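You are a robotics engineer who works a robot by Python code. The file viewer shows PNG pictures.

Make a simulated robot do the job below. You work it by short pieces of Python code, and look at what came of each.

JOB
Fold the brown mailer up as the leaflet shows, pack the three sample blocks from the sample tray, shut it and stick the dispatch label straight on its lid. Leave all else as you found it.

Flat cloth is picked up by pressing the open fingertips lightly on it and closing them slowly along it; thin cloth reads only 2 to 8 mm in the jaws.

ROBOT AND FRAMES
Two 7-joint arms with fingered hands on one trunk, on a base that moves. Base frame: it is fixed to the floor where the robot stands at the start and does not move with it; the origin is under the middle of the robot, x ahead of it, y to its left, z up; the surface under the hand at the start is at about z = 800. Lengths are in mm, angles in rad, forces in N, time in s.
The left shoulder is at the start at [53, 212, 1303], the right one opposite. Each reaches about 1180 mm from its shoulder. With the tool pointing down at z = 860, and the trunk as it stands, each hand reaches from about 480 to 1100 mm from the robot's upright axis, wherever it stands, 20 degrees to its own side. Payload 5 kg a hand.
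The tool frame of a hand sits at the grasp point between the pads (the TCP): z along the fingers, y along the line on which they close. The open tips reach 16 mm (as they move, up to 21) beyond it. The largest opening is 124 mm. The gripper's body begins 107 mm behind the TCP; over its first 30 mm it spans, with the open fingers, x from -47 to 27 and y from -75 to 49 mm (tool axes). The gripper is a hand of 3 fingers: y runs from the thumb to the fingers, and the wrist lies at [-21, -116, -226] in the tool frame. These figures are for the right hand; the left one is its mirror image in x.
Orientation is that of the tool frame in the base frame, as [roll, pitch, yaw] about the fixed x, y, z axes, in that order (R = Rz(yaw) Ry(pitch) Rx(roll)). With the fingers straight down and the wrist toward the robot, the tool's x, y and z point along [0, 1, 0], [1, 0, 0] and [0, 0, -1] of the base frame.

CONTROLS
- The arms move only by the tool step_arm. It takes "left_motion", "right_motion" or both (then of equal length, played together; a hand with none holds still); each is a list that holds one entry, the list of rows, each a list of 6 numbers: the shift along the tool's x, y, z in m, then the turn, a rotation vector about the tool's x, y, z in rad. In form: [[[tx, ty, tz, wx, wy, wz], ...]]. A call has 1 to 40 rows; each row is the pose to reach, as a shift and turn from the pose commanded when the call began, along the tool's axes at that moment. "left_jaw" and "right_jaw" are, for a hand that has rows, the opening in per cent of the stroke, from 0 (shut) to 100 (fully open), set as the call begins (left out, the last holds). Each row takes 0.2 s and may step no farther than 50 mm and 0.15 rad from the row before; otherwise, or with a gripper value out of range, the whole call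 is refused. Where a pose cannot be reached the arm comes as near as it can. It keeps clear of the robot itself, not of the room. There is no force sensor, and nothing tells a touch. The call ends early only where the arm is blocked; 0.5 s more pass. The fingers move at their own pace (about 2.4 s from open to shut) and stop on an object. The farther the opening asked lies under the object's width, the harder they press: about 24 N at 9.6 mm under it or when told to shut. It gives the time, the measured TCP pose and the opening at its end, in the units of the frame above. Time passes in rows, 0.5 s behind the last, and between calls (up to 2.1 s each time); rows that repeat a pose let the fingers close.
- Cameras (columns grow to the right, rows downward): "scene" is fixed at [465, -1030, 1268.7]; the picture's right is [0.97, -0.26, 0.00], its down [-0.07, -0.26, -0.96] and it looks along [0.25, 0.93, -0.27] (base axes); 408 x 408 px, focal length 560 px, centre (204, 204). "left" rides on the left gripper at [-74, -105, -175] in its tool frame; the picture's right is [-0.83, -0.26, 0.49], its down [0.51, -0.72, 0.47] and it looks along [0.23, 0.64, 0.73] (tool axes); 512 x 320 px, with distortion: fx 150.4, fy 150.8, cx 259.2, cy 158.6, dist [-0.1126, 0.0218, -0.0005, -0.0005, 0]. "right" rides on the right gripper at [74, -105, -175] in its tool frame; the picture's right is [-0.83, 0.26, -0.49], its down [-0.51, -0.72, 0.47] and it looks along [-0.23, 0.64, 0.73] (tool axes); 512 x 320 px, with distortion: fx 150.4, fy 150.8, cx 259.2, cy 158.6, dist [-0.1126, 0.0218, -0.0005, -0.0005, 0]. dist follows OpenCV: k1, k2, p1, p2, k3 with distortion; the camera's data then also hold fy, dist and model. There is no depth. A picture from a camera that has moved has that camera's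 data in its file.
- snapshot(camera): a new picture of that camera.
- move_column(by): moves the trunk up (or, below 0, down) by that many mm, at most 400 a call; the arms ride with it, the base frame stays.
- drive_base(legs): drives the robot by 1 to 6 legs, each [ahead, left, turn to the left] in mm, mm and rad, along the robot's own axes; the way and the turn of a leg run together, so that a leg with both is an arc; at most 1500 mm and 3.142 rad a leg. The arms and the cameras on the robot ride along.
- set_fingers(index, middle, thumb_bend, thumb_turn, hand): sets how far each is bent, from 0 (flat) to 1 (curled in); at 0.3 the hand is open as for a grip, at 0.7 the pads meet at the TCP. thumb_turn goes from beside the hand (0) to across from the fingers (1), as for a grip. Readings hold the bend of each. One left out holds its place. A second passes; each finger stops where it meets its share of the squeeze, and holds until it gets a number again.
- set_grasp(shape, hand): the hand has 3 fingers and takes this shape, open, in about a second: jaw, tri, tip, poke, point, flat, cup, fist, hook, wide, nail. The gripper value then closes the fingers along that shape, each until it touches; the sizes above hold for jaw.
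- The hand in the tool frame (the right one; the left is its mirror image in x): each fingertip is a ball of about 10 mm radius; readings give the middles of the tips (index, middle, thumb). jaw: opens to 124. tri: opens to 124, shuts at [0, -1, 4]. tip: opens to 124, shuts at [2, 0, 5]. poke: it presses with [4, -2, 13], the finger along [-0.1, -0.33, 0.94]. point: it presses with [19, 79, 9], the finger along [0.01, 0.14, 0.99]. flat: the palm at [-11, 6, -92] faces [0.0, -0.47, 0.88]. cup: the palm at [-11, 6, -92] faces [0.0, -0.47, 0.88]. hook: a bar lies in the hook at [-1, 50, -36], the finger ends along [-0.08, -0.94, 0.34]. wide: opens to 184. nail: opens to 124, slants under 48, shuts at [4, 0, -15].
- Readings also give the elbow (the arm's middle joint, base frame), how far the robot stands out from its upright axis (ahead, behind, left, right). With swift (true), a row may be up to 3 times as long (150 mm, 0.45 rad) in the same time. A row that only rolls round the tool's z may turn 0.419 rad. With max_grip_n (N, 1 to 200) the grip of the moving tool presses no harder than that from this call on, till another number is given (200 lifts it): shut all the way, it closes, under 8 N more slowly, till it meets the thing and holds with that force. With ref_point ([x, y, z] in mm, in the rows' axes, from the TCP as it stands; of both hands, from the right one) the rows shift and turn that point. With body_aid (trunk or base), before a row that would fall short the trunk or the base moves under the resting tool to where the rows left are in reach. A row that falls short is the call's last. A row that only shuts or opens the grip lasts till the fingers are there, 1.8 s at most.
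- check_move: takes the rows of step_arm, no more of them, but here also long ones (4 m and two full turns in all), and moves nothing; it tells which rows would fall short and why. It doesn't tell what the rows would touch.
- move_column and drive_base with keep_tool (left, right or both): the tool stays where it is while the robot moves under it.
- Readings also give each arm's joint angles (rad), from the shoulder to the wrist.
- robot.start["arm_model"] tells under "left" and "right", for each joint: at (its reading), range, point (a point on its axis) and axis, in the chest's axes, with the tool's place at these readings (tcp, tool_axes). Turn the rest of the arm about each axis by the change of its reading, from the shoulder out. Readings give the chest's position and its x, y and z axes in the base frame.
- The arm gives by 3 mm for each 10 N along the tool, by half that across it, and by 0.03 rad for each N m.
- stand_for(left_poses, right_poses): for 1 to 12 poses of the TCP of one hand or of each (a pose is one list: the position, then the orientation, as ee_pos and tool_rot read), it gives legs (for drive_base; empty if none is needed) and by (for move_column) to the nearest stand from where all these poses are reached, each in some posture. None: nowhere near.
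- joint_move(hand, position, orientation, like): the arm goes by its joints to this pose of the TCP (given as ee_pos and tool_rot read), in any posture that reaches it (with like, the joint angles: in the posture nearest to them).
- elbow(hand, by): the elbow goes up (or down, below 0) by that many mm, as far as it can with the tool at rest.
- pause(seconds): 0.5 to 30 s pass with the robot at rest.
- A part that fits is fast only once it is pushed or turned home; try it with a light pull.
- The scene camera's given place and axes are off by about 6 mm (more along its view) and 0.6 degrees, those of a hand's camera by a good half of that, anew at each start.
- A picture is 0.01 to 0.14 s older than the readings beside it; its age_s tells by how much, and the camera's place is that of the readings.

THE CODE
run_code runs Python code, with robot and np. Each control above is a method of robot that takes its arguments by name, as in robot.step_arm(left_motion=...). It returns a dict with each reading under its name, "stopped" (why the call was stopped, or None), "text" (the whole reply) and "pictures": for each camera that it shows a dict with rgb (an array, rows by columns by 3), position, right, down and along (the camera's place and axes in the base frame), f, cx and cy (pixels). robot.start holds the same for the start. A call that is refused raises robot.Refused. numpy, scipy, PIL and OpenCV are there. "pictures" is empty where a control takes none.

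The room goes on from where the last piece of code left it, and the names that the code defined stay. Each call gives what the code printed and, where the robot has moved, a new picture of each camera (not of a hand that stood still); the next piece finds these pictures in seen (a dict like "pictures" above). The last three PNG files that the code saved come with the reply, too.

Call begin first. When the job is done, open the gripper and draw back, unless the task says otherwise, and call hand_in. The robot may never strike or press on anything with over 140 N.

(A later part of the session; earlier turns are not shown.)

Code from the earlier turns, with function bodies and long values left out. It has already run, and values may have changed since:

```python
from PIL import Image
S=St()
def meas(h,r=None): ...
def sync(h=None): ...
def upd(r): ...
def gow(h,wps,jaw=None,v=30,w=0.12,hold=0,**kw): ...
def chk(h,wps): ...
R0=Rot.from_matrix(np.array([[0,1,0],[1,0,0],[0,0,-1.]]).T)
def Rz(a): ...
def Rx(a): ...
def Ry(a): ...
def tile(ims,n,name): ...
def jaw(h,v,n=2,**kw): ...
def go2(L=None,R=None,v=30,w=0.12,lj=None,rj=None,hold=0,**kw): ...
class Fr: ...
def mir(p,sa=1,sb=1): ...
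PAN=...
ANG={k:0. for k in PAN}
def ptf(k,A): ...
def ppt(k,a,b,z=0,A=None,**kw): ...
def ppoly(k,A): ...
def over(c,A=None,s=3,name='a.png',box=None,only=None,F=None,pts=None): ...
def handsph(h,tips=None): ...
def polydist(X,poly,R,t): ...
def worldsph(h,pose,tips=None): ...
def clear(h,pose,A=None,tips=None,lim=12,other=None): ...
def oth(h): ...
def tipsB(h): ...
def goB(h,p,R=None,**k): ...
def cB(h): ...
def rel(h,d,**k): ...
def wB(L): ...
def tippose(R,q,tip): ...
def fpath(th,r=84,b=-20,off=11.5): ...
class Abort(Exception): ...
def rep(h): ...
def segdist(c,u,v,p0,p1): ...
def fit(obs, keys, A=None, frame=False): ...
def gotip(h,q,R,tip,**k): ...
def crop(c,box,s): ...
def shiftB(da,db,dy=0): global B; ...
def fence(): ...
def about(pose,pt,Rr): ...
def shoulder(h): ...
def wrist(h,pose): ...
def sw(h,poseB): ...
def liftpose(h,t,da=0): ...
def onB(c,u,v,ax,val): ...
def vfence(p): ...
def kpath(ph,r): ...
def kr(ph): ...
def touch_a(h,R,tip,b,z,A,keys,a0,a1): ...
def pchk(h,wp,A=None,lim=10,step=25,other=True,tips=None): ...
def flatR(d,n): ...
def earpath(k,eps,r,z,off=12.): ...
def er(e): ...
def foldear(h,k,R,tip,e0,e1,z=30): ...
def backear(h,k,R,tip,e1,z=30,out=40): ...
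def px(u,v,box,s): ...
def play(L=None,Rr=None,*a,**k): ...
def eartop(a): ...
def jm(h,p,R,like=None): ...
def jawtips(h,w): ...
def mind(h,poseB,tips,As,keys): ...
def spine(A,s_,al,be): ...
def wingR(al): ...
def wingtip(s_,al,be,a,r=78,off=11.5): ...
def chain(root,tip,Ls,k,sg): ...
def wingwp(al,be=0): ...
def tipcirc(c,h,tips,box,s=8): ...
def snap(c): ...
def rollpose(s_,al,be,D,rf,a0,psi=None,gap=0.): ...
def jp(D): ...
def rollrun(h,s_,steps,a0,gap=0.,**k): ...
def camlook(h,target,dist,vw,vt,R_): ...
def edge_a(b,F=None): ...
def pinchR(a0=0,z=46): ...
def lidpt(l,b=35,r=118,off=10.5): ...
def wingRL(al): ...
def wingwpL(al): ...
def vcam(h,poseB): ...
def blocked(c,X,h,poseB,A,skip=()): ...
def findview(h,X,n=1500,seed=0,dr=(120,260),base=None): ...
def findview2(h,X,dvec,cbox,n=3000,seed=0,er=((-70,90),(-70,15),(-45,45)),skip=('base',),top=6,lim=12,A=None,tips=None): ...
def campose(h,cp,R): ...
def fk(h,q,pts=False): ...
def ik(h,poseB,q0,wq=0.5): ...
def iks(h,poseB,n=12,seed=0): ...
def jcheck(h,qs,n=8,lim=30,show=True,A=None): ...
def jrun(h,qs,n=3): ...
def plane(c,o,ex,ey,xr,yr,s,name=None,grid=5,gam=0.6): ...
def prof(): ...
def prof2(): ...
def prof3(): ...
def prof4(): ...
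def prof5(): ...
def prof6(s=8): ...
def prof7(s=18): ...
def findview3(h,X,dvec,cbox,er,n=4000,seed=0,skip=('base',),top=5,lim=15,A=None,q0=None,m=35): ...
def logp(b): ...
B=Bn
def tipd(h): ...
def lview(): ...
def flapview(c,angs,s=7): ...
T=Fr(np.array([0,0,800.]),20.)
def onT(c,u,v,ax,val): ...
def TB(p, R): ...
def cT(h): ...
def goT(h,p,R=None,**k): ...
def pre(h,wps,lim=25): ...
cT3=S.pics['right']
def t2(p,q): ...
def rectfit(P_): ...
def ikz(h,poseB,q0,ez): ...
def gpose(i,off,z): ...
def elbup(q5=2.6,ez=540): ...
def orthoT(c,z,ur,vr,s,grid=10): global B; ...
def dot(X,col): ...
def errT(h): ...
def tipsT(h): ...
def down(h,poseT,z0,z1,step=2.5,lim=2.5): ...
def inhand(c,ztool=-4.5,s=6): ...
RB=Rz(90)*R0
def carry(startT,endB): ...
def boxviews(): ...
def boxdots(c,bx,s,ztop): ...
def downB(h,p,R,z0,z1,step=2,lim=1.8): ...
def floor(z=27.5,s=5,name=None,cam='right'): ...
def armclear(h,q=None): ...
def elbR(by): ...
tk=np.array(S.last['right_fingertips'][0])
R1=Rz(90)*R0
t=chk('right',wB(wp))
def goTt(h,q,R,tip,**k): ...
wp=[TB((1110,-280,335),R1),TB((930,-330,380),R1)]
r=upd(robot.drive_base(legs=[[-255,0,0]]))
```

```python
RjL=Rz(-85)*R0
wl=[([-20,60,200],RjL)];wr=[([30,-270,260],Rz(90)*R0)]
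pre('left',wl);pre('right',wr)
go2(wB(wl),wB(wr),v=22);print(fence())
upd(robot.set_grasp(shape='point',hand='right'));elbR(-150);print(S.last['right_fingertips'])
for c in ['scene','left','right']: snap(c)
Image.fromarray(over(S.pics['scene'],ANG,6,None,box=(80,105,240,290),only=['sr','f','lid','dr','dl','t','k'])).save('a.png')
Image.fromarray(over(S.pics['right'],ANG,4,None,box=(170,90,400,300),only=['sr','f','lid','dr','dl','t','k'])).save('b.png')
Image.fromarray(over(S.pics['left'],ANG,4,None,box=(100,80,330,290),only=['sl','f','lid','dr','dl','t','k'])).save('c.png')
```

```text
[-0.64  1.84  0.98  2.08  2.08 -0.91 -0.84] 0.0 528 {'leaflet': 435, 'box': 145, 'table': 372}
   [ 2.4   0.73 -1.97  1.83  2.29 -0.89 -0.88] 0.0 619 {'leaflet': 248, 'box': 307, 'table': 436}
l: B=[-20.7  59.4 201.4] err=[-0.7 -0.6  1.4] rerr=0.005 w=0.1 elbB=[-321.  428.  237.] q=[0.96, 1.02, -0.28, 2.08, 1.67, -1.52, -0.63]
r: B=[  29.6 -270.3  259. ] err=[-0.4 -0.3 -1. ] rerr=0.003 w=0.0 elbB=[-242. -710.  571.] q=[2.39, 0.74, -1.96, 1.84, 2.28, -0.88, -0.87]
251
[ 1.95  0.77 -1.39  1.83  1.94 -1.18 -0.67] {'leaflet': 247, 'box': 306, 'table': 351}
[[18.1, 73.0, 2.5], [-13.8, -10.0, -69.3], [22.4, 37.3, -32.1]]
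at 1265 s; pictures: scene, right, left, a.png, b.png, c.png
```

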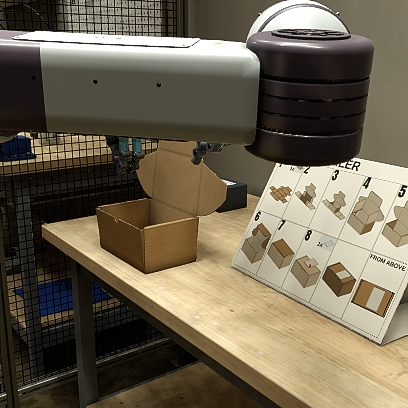

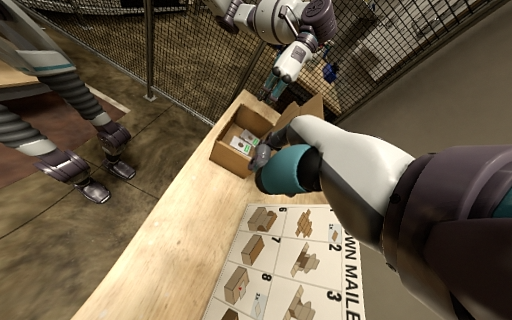

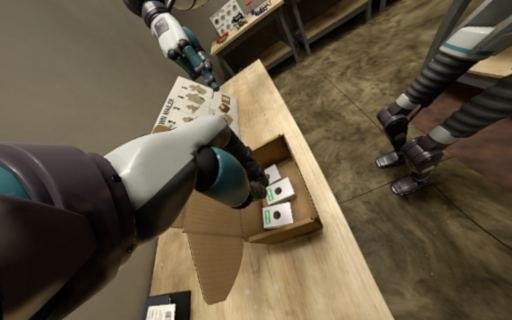

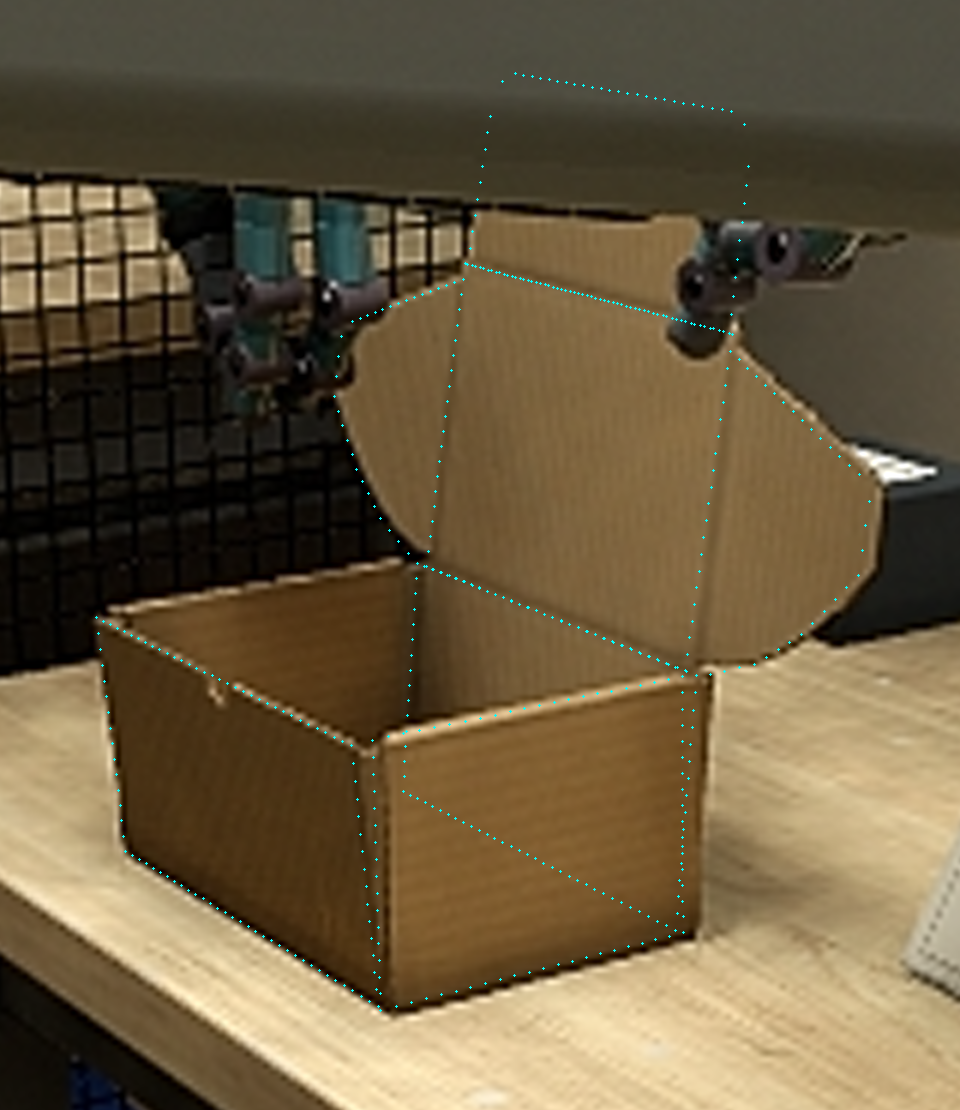

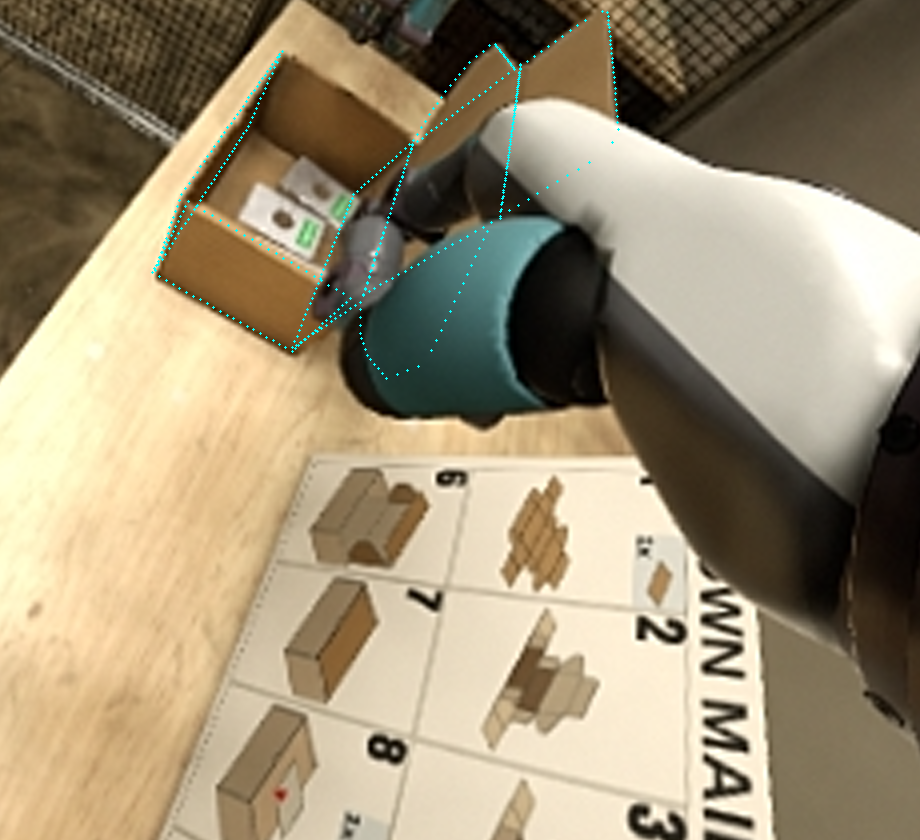

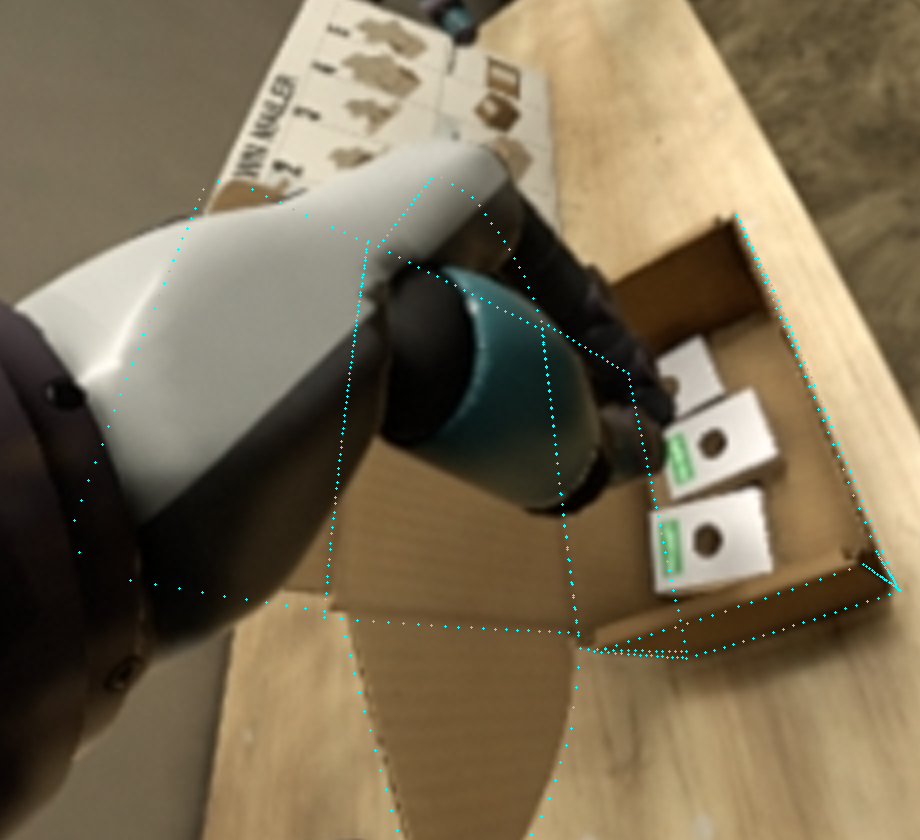

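```python
RjL=Rz(-88)*R0
def holdL(a=-10,z=64):
    jaw('left',jp(60),5);gow('left',wB([([a,104,150],RjL),([a,104,z],RjL)]),v=18,quiet=True)
    goB('left',[a,104,z],RjL,jaw=0,hold=8,max_grip_n=20,quiet=True);jaw('left',0,3)
    goB('left',[a,104,z-5],RjL,v=2);print(tipsB('left').round(1).tolist())
holdL()
upd(robot.pause(seconds=0.5));tp=np.array(S.last['right_fingertips'][0]);print(S.last['right_fingertips'])
def dustpt(s_,e,A,r=80,l=70,off=11.5):
    sg=1 if s_=='l' else -1
    return ppt('d'+s_,167.5+l,sg*(96+r),-off,A={**A,'d'+s_:e})
RD=Rz(90)*R0
for e in [-8,0,30,60,90,110,125]:
    A=dict(ANG,dr=e);q=dustpt('r',e,A);w_=tippose(RD,q,tp);print(e,q.round(),clear('right',B.pose(*w_),A,lim=20,other=oth('right')))
```

```text
l: B=[ -8.4 103.9  63.4] err=[ 1.6 -0.1  4.4] rerr=0.006 w=6.1 elbB=[-375.  431.  208.] q=[0.73, 1.02, -0.27, 1.94, 1.6, -1.4, -0.94]
[[-15.8, 91.0, 59.6], [8.4, 91.5, 59.0], [-8.8, 116.0, 60.3]]
[[18.1, 73.0, 2.5], [-13.8, -10.0, -69.3], [22.4, 37.3, -32.1]]
-8 [ 110. -174.  167.] {'dr': (-3, 'index')}
0 [ 100. -176.  169.] {'dr': (-4, 'index')}
30 [  59. -171.  176.] {'dr': (-8, 'index')}
60 [  26. -146.  182.] {'dr': (-9, 'index')}
90 [   9. -108.  185.] {'dr': (-9, 'index')}
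110 [ 10. -79. 185.] {'dr': (-8, 'index')}
125 [ 17. -60. 183.] {'dr': (-7, 'index')}
at 1275 s; pictures: scene, left
```

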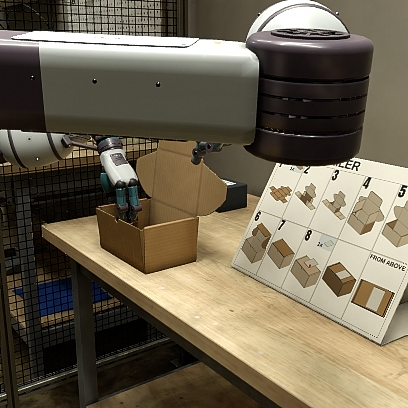

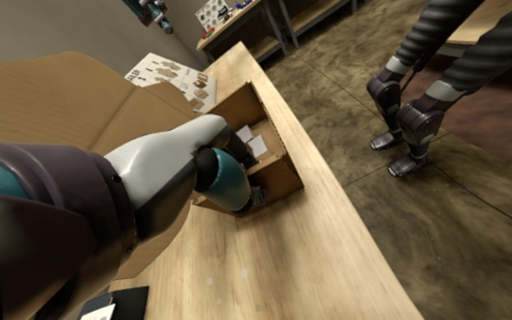

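```python
RD=Rx(10)*Ry(5)*Rz(90)*R0
q0=dustpt('r',-14,ANG)
wp=[tippose(RD,[60,-215,240],tp),tippose(RD,q0+[0,-30,55],tp),tippose(RD,q0,tp)]
pre('right',wp,lim=8)
gow('right',wB(wp),v=18);print(armclear('right'))
wp=[tippose(RD,dustpt('r',e,ANG),tp) for e in np.linspace(-8,45,8)]
gow('right',wB(wp),v=7);snap('scene');i0=over(S.pics['scene'],dict(ANG,dr=45),4,None,box=(80,105,240,290),only=['sr','lid','dr','t'])
wp=[tippose(RD,dustpt('r',e,ANG),tp) for e in np.linspace(52,92,6)]
gow('right',wB(wp),v=7);snap('scene');i1=over(S.pics['scene'],dict(ANG,dr=92),4,None,box=(80,105,240,290),only=['sr','lid','dr','t'])
tile([i0,i1],2,'a.png');snap('right');snap('left')
Image.fromarray(over(S.pics['right'],dict(ANG,dr=92),4,None,box=(170,40,420,260),only=['sr','lid','dr','t'])).save('b.png')
Image.fromarray(over(S.pics['left'],dict(ANG,dr=92),4,None,box=(0,0,290,200),only=['sr','lid','dr','t'])).save('c.png')
```

```text
[ 1.83  0.73 -1.32  1.61  2.1  -1.2  -0.9 ] 0.0 689 {'leaflet': 158, 'box': 301, 'table': 306}
   [ 1.83  0.61 -1.33  1.41  2.1  -1.24 -0.98] 0.0 747 {'leaflet': 111, 'box': 287, 'table': 291}
   [ 1.77  0.57 -1.36  1.4   2.07 -1.17 -1.  ] 0.0 751 {'leaflet': 65, 'box': 231, 'table': 264}
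r: B=[ 134.9 -242.3  155.5] err=[-1.6  0.6  1.6] rerr=0.005 w=0.0 elbB=[-182. -651.  348.] q=[1.78, 0.57, -1.36, 1.4, 2.07, -1.17, -1.0]
{'leaflet': 67, 'box': 232, 'table': 265}
r: B=[  59.2 -235.2  168.5] err=[ 0.5 -2.5  1. ] rerr=0.004 w=119.3 elbB=[-220. -693.  353.] q=[1.77, 0.69, -1.37, 1.67, 2.02, -1.08, -0.85]
r: B=[  27.6 -177.3  174.4] err=[ 0.3 -0.5  1.4] rerr=0.004 w=0.0 elbB=[-203. -680.  356.] q=[1.78, 0.65, -1.4, 1.76, 1.96, -1.01, -0.72]
at 1285 s; pictures: scene, right, a.png, b.png, c.png
```

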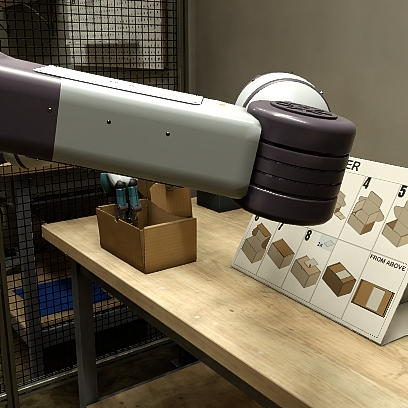

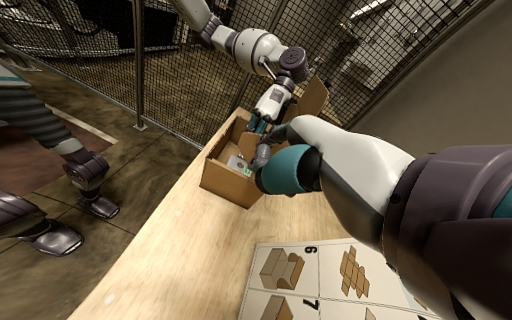

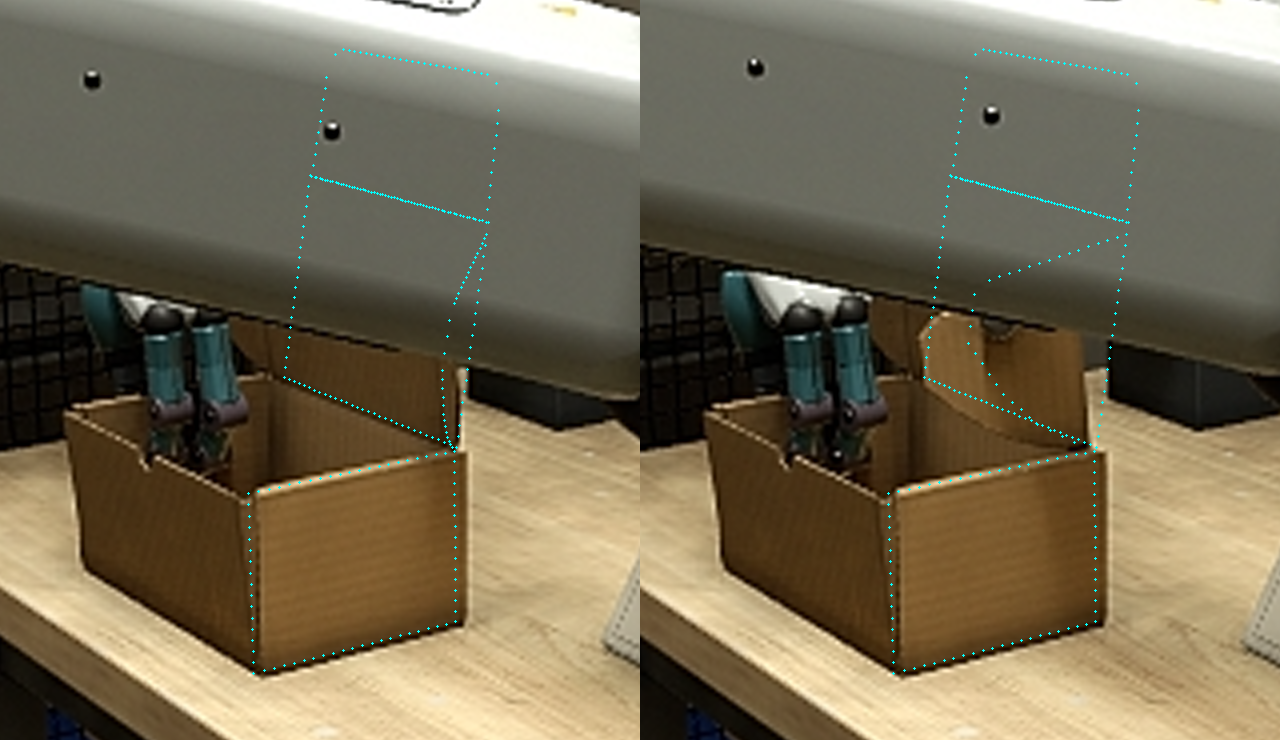

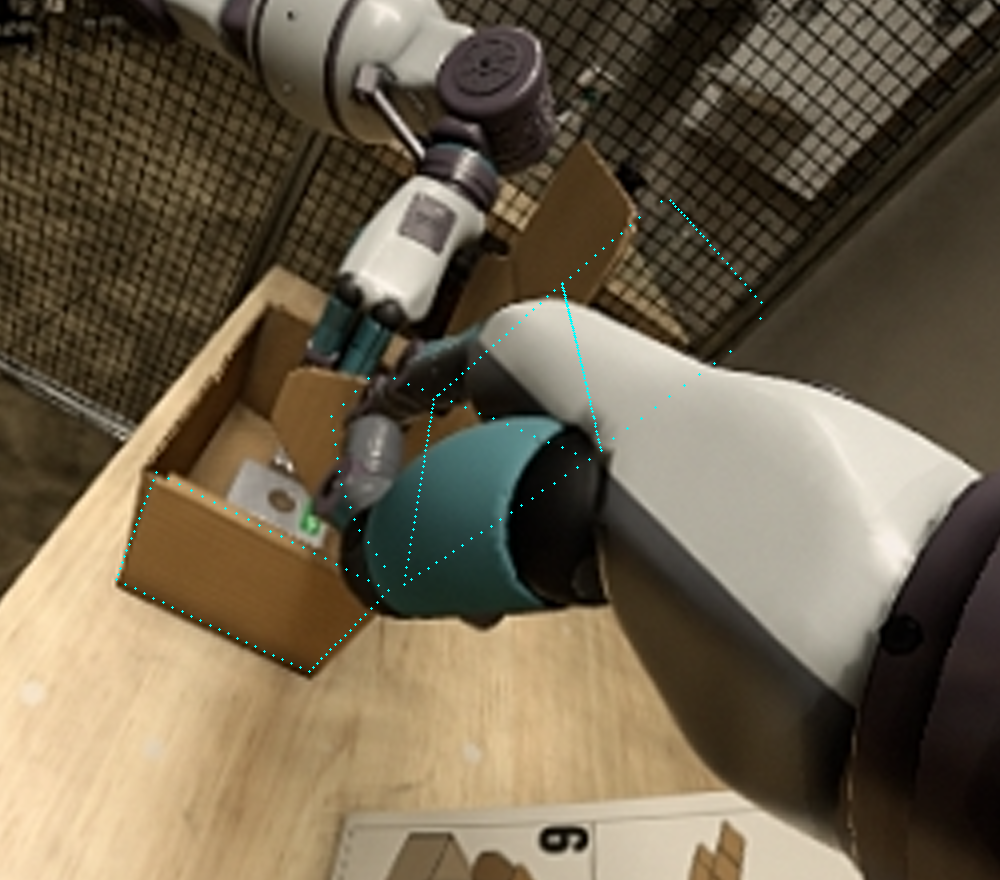

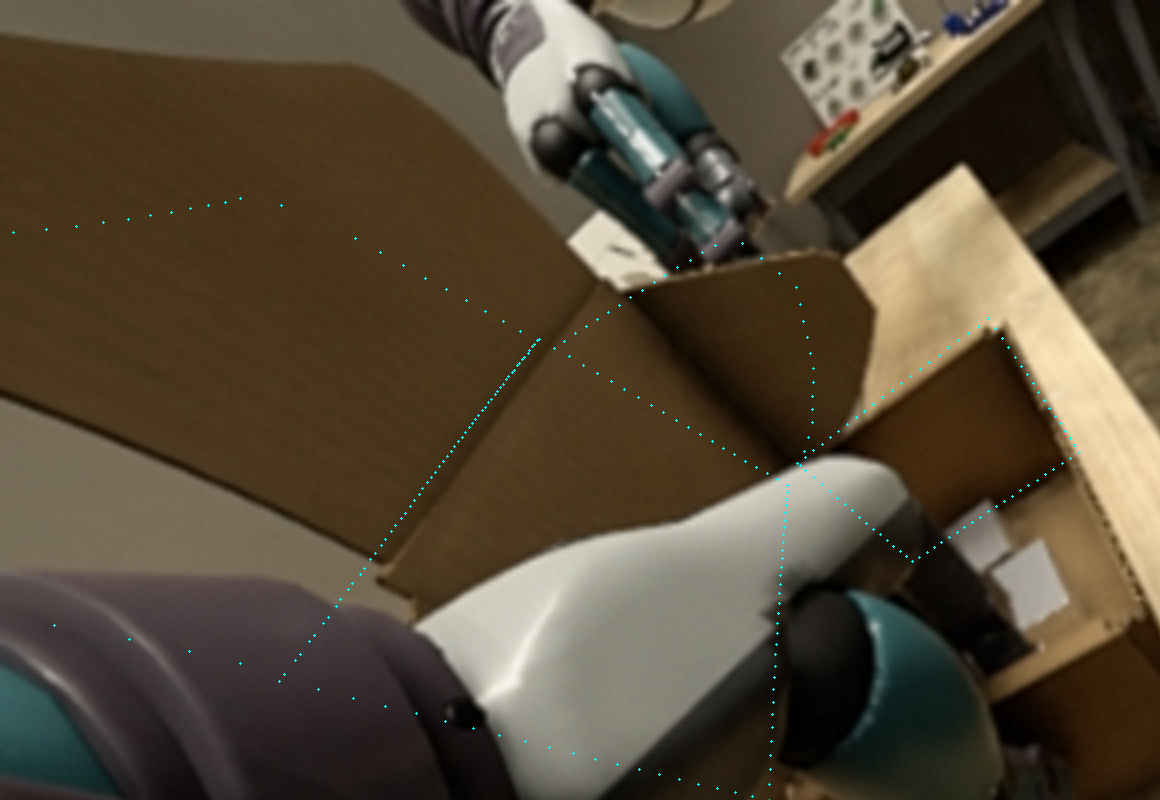

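```python
cr,cl,cs=S.pics['right'],S.pics['left'],S.pics['scene']
obs=[(cl,150,70.25,'lid',(297.5,-96)),(cl,94.5,143,'lid',(297.5,96)),(cl,211.25,65.5,'dr',(252,-190)),(cl,219.25,78,'dr',(225,-190)),(cs,150.75,200,'dr',(225,-190)),(cs,149.5,189.5,'dr',(252,-190)),(cr,238,144.5,'dr',(225,-190)),(cs,192,216,'k',(167.5,-96))]
A1,_=fit(obs,['k','lid','dr'],dict(ANG,k=89,lid=8,dr=90))
print(tipsB('right')[0].round(1),dustpt('r',A1['dr'],A1).round(1),clear('left',meas('left'),A1,lim=25))
```

```text
{'k': 88.1, 'lid': 9.6, 'dr': 100.9} res [ 0.  -3.5 -4.6  1.3 -0.2 -0.3  0.7  1.1 -1.   3.3 -1.5  2.2 -0.1 -0.4
 -0.3  1.1]
[   9.1 -101.9  189.9] [-20.1 -92.2 161. ] {'fl': (0, 'index'), 'kl': (-4, 'middle'), 'dl': (24, 'wrist'), 'sl': (-2, 'thumb'), 'pl': (16, 'thumb'), 'il': (-2, 'middle')}
at 1285 s; pictures: none, as the robot has not moved
```

```python
ANG.update(k=88,lid=9,dr=100)
wp=[tippose(RD,dustpt('r',e,ANG,r=r_,l=l_,off=13),tp) for e,r_,l_ in [(97,56,90),(98,64,84),(106,68,80),(115,68,80),(122,68,80)]]
print([clear('right',B.pose(*w_),ANG,lim=15,other=oth('right')) for w_ in wp[-1:]])
gow('right',wB(wp),v=5,hold=2)
for c in ['scene','left','right']: snap(c)
A1=dict(ANG,dr=123)
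Image.fromarray(over(S.pics['right'],A1,5,None,box=(190,60,360,220),only=['sr','lid','dr','t'])).save('b.png')
Image.fromarray(over(S.pics['left'],A1,5,None,box=(80,20,290,170),only=['sr','lid','dr','t'])).save('c.png')
Image.fromarray(over(S.pics['scene'],A1,8,None,box=(110,160,220,250),only=['sr','lid','dr','t'])).save('a.png')
```

```text
[{'dr': (6, 'index'), 't': (15, 'middle')}]
r: B=[  13.7 -144.1  162.1] err=[-0.3 -1.  -0.1] rerr=0.006 w=118.8 elbB=[-194. -665.  351.] q=[1.78, 0.61, -1.42, 1.79, 1.91, -0.96, -0.66]
at 1289 s; pictures: scene, right, b.png, c.png, a.png
```

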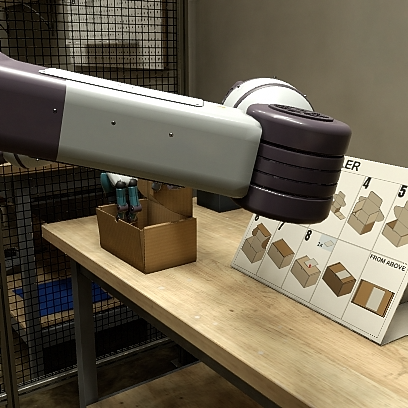

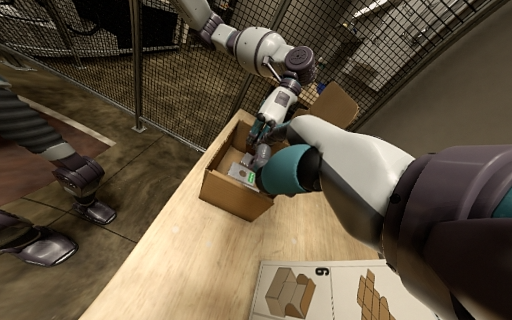

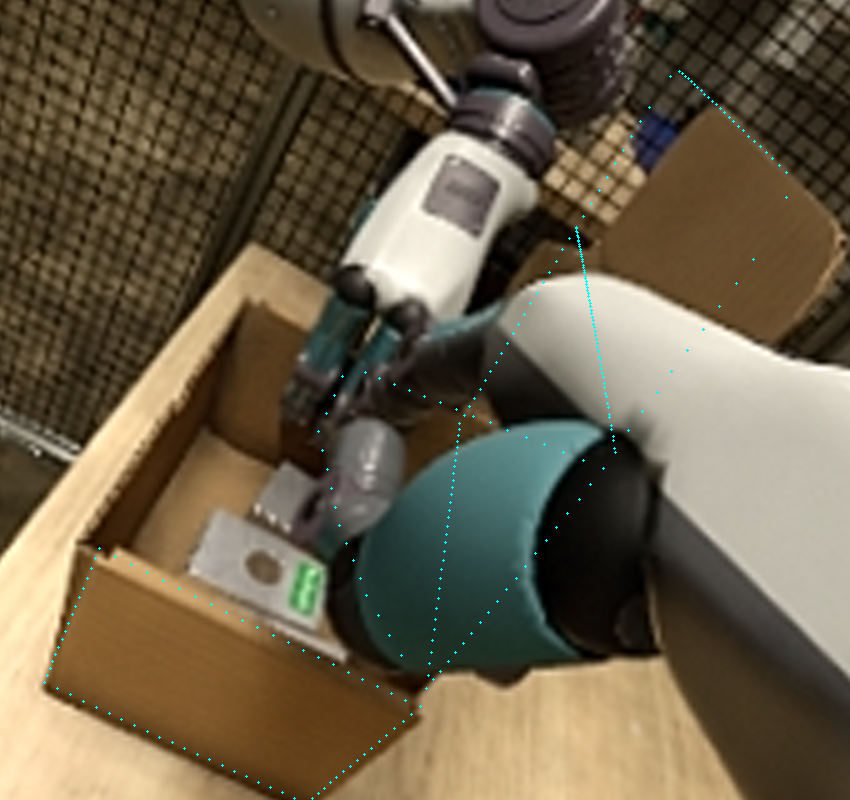

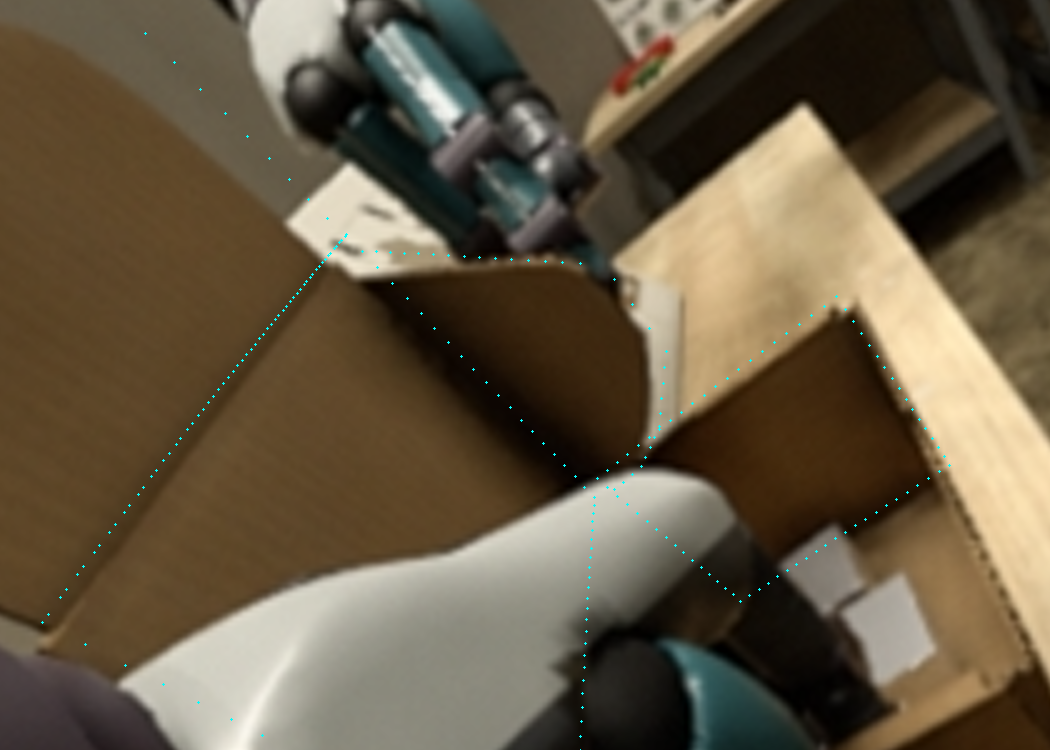

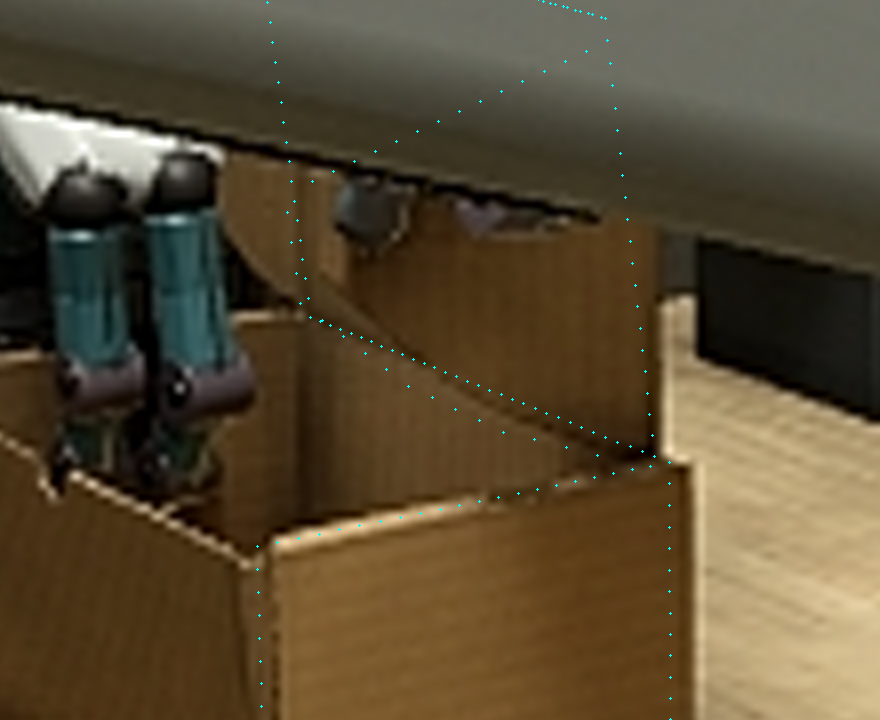

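```python
q=tipsB('right')[0]
wp=[tippose(RD,q+[-2,-35,0],tp),tippose(RD,q+[-5,-70,5],tp),tippose(RD,q+[-20,-90,40],tp)]
gow('right',wB(wp),v=8);elbR(170)
for c in ['scene','left','right']: snap(c)
A1=dict(ANG,lid=2,dr=85)
Image.fromarray(over(S.pics['right'],A1,5,None,box=(190,60,360,220),only=['sr','lid','dr','t'])).save('b.png')
Image.fromarray(over(S.pics['left'],A1,5,None,box=(80,20,290,170),only=['sr','lid','dr','t'])).save('c.png')
Image.fromarray(over(S.pics['scene'],A1,8,None,box=(110,110,220,250),only=['sr','lid','dr','t'])).save('a.png')
```

```text
r: B=[  -6.3 -228.7  208. ] err=[0.6 1.4 0.4] rerr=0.003 w=118.8 elbB=[-247. -727.  377.] q=[1.82, 0.78, -1.38, 1.88, 2.01, -1.04, -0.72]
[ 2.3   0.73 -2.02  1.87  2.48 -0.73 -1.04] {'leaflet': 210, 'box': 266, 'table': 359}
at 1295 s; pictures: scene, right, b.png, c.png, a.png
```

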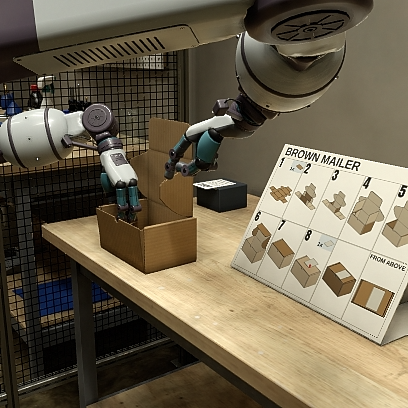

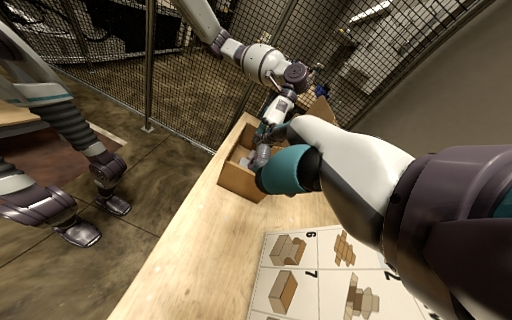

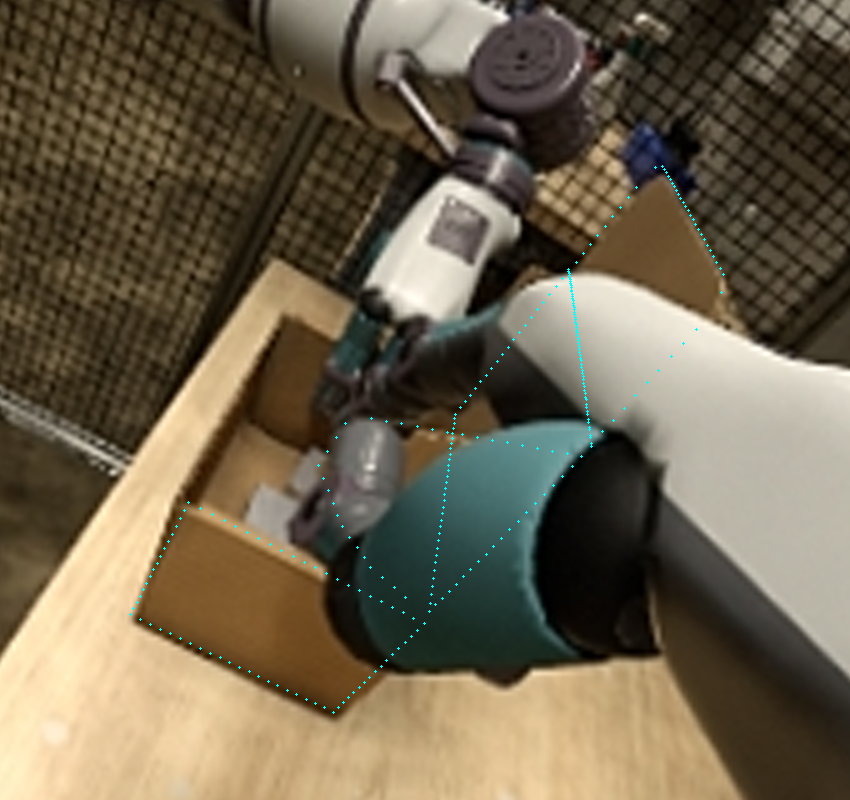

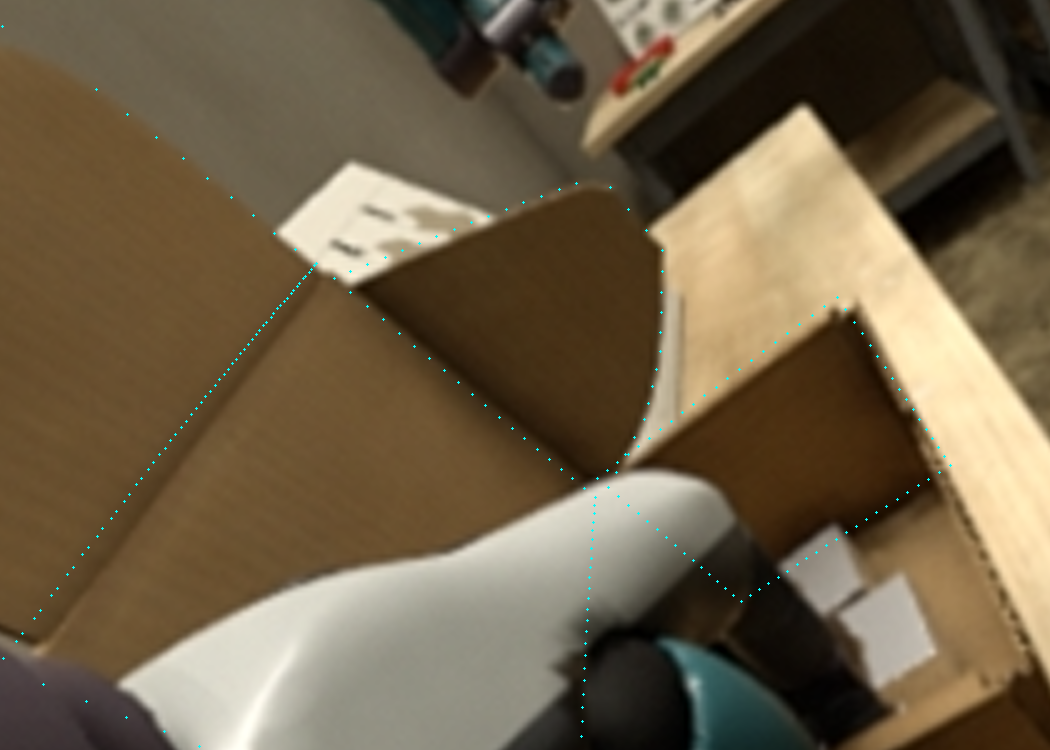

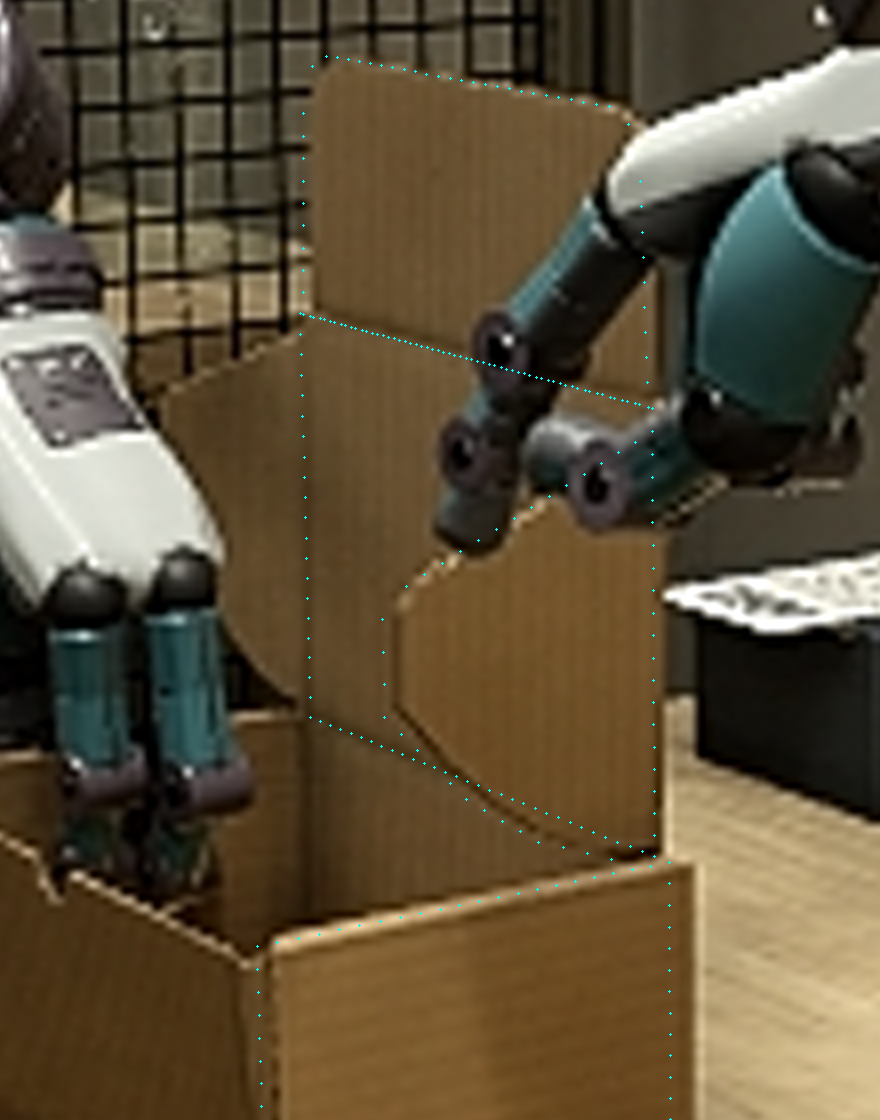

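```python
import inspect
ANG.update(lid=1.5,dr=84)
print(ANG)
print(PAN)
```

```text
{'base': 0.0, 'f': np.float64(85.65996547157869), 'k': 88, 'fl': 92, 'fr': 90, 'kl': 95, 'kr': 90, 'lid': 1.5, 'dl': 0.0, 'dr': 84, 't': 0, 'sl': 90, 'pl': 85, 'il': 95, 'sr': 90, 'pr': 85, 'ir': 95}
{'base': (None, None, None, [(-66, -107), (66, -107), (66, 107), (-66, 107)]), 'f': ('base', (-66, 0), (-1, 0), [(-66, -103.5), (-66, 103.5), (-167.5, 103.5), (-167.5, -103.5)]), 'k': ('base', (66, 0), (1, 0), [(66, -103.5), (66, 103.5), (167.5, 103.5), (167.5, -103.5)]), 'fl': ('f', (0, 103.5), (0, 1), [(-67.5, 103.5), (-67.5, 161), (-72, 166.5), (-148, 166.5), (-163, 143), (-165.5, 103.5)]), 'fr': ('f', (0, -103.5), (0, -1), [(-67.5, -103.5), (-67.5, -161), (-72, -166.5), (-148, -166.5), (-163, -143), (-165.5, -103.5)]), 'kl': ('k', (0, 103.5), (0, 1), [(67.5, 103.5), (67.5, 161), (72, 166.5), (148, 166.5), (163, 143), (165.5, 103.5)]), 'kr': ('k', (0, -103.5), (0, -1), [(67.5, -103.5), (67.5, -161), (72, -166.5), (148, -166.5), (163, -143), (165.5, -103.5)]), 'lid': ('k', (167.5, 0), (1, 0), [(167.5, -96), (167.5, 96), (297.5, 96), (297.5, -96)]), 'dl': ('lid', (0, 96), (0, 1), [(167.5, 96), (170, 112), (180, 138), (197, 163), (225, 190), (252, 190), (260, 182), (291, 96)]), 'dr': ('lid', (0, -96), (0, -1), [(167.5, -96), (170, -112), (180, -138), (197, -163), (225, -190), (252, -190), (260, -182), (291, -96)]), 't': ('lid', (297.5, 0), (1, 0), [(297.5, -94), (297.5, 94), (360, 91), (375, 85), (379, 76), (379, -76), (375, -85), (360, -91)]), 'sl': ('base', (0, 107), (0, 1), [(-67, 107), (67, 107), (67, 210), (-67, 210)]), 'pl': ('sl', (0, 210), (0, 1), [(-63, 210), (63, 210), (63, 216.5), (-63, 216.5)]), 'il': ('pl', (0, 216.5), (0, 1), [(-63, 216.5), (63, 216.5), (60.5, 317), (-60.5, 317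)]), 'sr': ('base', (0, -107), (0, -1), [(-67, -107), (67, -107), (67, -210), (-67, -210)]), 'pr': ('sr', (0, -210), (0, -1), [(-63, -210), (63, -210), (63, -216.5), (-63, -216.5)]), 'ir': ('pr', (0, -216.5), (0, -1), [(-63, -216.5), (63, -216.5), (60.5, -317), (-60.5, -317)])}
at 1295 s; pictures: none, as the robot has not moved
```

```python
c=snap('scene');over(c,name='a.png',s=3,box=(100,130,408,360),only=['lid','dl','dr','t','f','k'])
c=snap('right');over(c,name='b.png',s=2,only=['lid','dl','dr','t','f','k'])
c=snap('left');over(c,name='c.png',s=2,only=['lid','dl','dr','t','f','k'])
print(rep('left'));print(rep('right'))
```

```text
l: B=[ -7.9 103.7  63.1] err=[ 2.1 -0.3  4.1] rerr=0.008 w=5.1 elbB=[-373.  434.  210.] q=[0.72, 1.01, -0.27, 1.94, 1.6, -1.4, -0.95]
r: B=[  -6.1 -229.1  207.6] err=[0. 0. 0.] rerr=0.000 w=118.8 elbB=[-231. -709.  543.] q=[2.3, 0.73, -2.02, 1.87, 2.48, -0.73, -1.04]
at 1295 s; pictures: a.png, b.png, c.png
```

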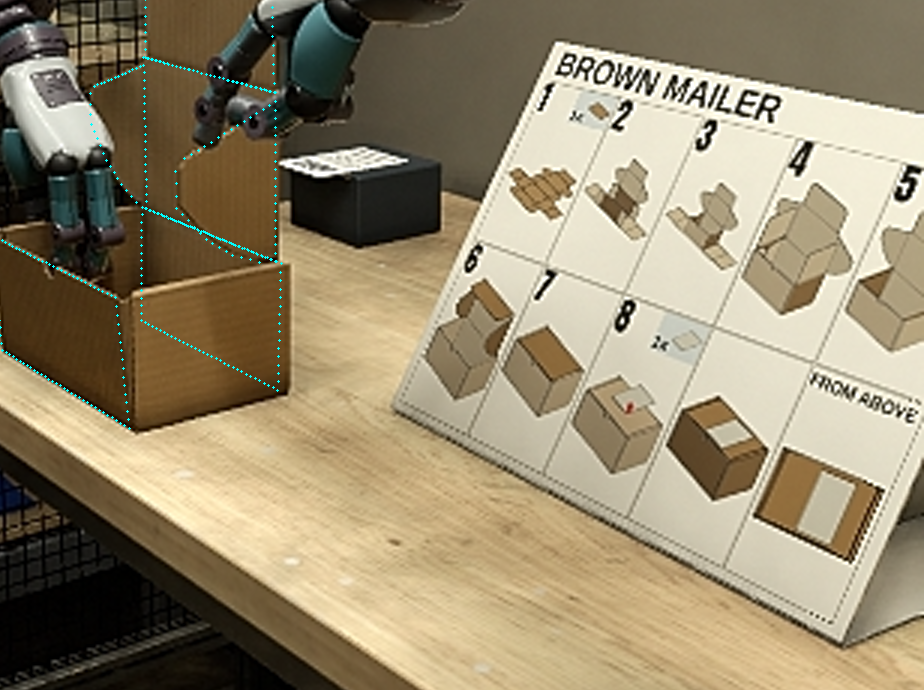

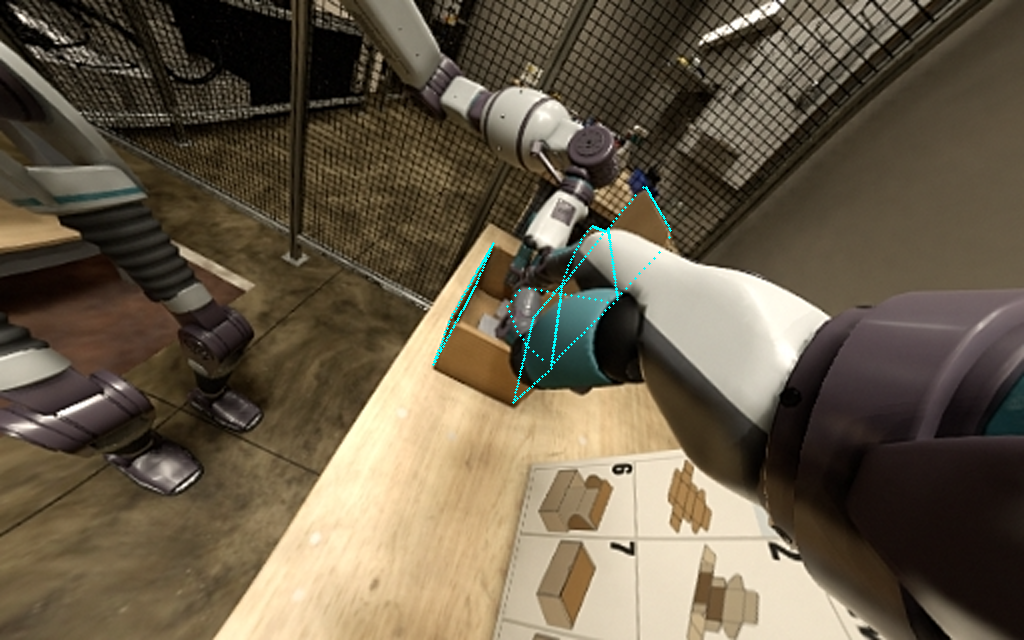

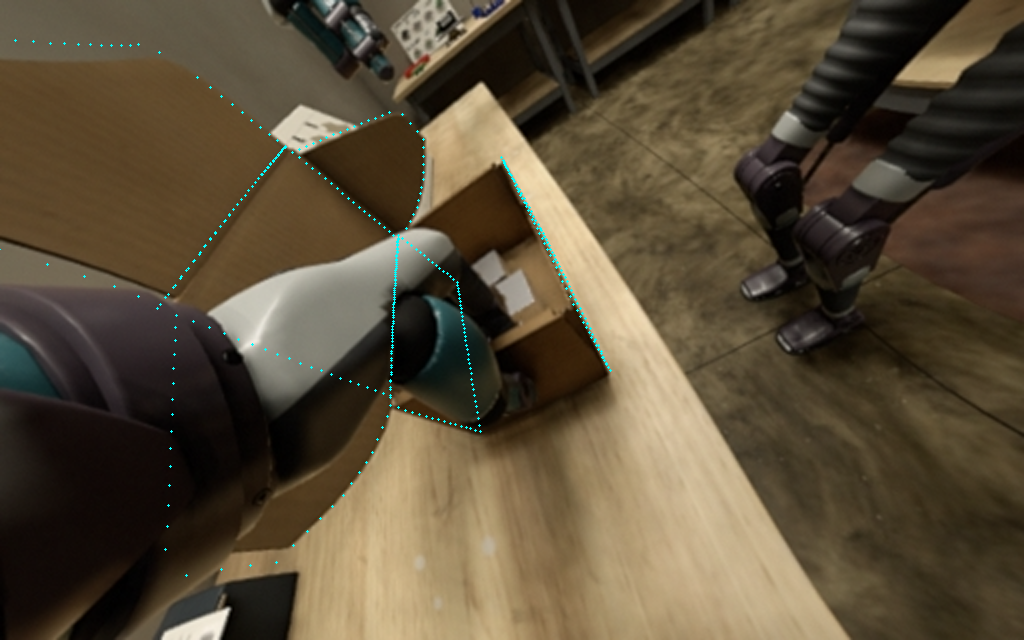

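```python
print(RjL.as_euler('xyz',degrees=True),R0.as_matrix())
for a,tilt in[(-40,-15),(-40,-25),(-35,-25),(-30,-30),(-35,-35),(-20,-40)]:
    R=Ry(tilt)*Rz(88)*R0
    w_=([a,-104,68],R)
    q,e=ik('right',(np.array(w_[0],float),R),np.array(S.last['right_joint angles']))
    print(a,tilt,q.round(2),round(e,1),sw('right',w_),clear('right',B.pose(*w_),lim=40,tips=[[8,16,5],[-16,16,5],[0,-16,4]]))
```

```text
[180.   0.   2.] [[ 0.  1.  0.]
 [ 1.  0.  0.]
 [ 0.  0. -1.]]
-40 -15 [ 1.88  0.55 -1.78  2.06  1.1  -0.71 -0.07] 0.0 535 {'f': (3, 'index'), 'fr': (4, 'middle'), 'kr': (21, 'middle'), 'dr': (9, 'palm'), 'sr': (2, 'thumb'), 'pr': (18, 'thumb'), 'ir': (1, 'middle')}
-40 -25 [ 1.7   0.59 -1.63  2.14  0.81 -0.83 -0.05] 0.0 505 {'f': (-5, 'index'), 'fr': (4, 'middle'), 'kr': (21, 'middle'), 'dr': (29, 'palm'), 'sr': (2, 'thumb'), 'pr': (19, 'thumb'), 'ir': (1, 'middle')}
-35 -25 [ 1.71  0.59 -1.64  2.13  0.82 -0.82 -0.06] 0.0 509 {'f': (-1, 'index'), 'fr': (4, 'middle'), 'kr': (17, 'middle'), 'dr': (24, 'palm'), 'sr': (2, 'thumb'), 'pr': (19, 'thumb'), 'ir': (1, 'middle')}
-30 -30 [ 1.63  0.59 -1.59  2.15  0.69 -0.86 -0.07] 0.0 500 {'f': (-1, 'index'), 'fr': (4, 'middle'), 'kr': (13, 'middle'), 'dr': (28, 'palm'), 'sr': (2, 'thumb'), 'pr': (19, 'thumb'), 'ir': (1, 'middle')}
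-35 -35 [ 1.55  0.6  -1.54  2.19  0.56 -0.9  -0.08] 0.0 484 {'f': (-8, 'index'), 'fr': (4, 'middle'), 'kr': (17, 'middle'), 'sr': (2, 'thumb'), 'pr': (20, 'thumb'), 'ir': (1, 'middle')}
-20 -40 [ 1.49  0.6  -1.5   2.19  0.46 -0.89 -0.13] 0.0 487 {'f': (-3, 'index'), 'fr': (5, 'middle'), 'kr': (7, 'middle'), 'dr': (36, 'palm'), 'sr': (2, 'thumb'), 'pr': (21, 'thumb'), 'ir': (1, 'middle')}
at 1295 s; pictures: none, as the robot has not moved
```

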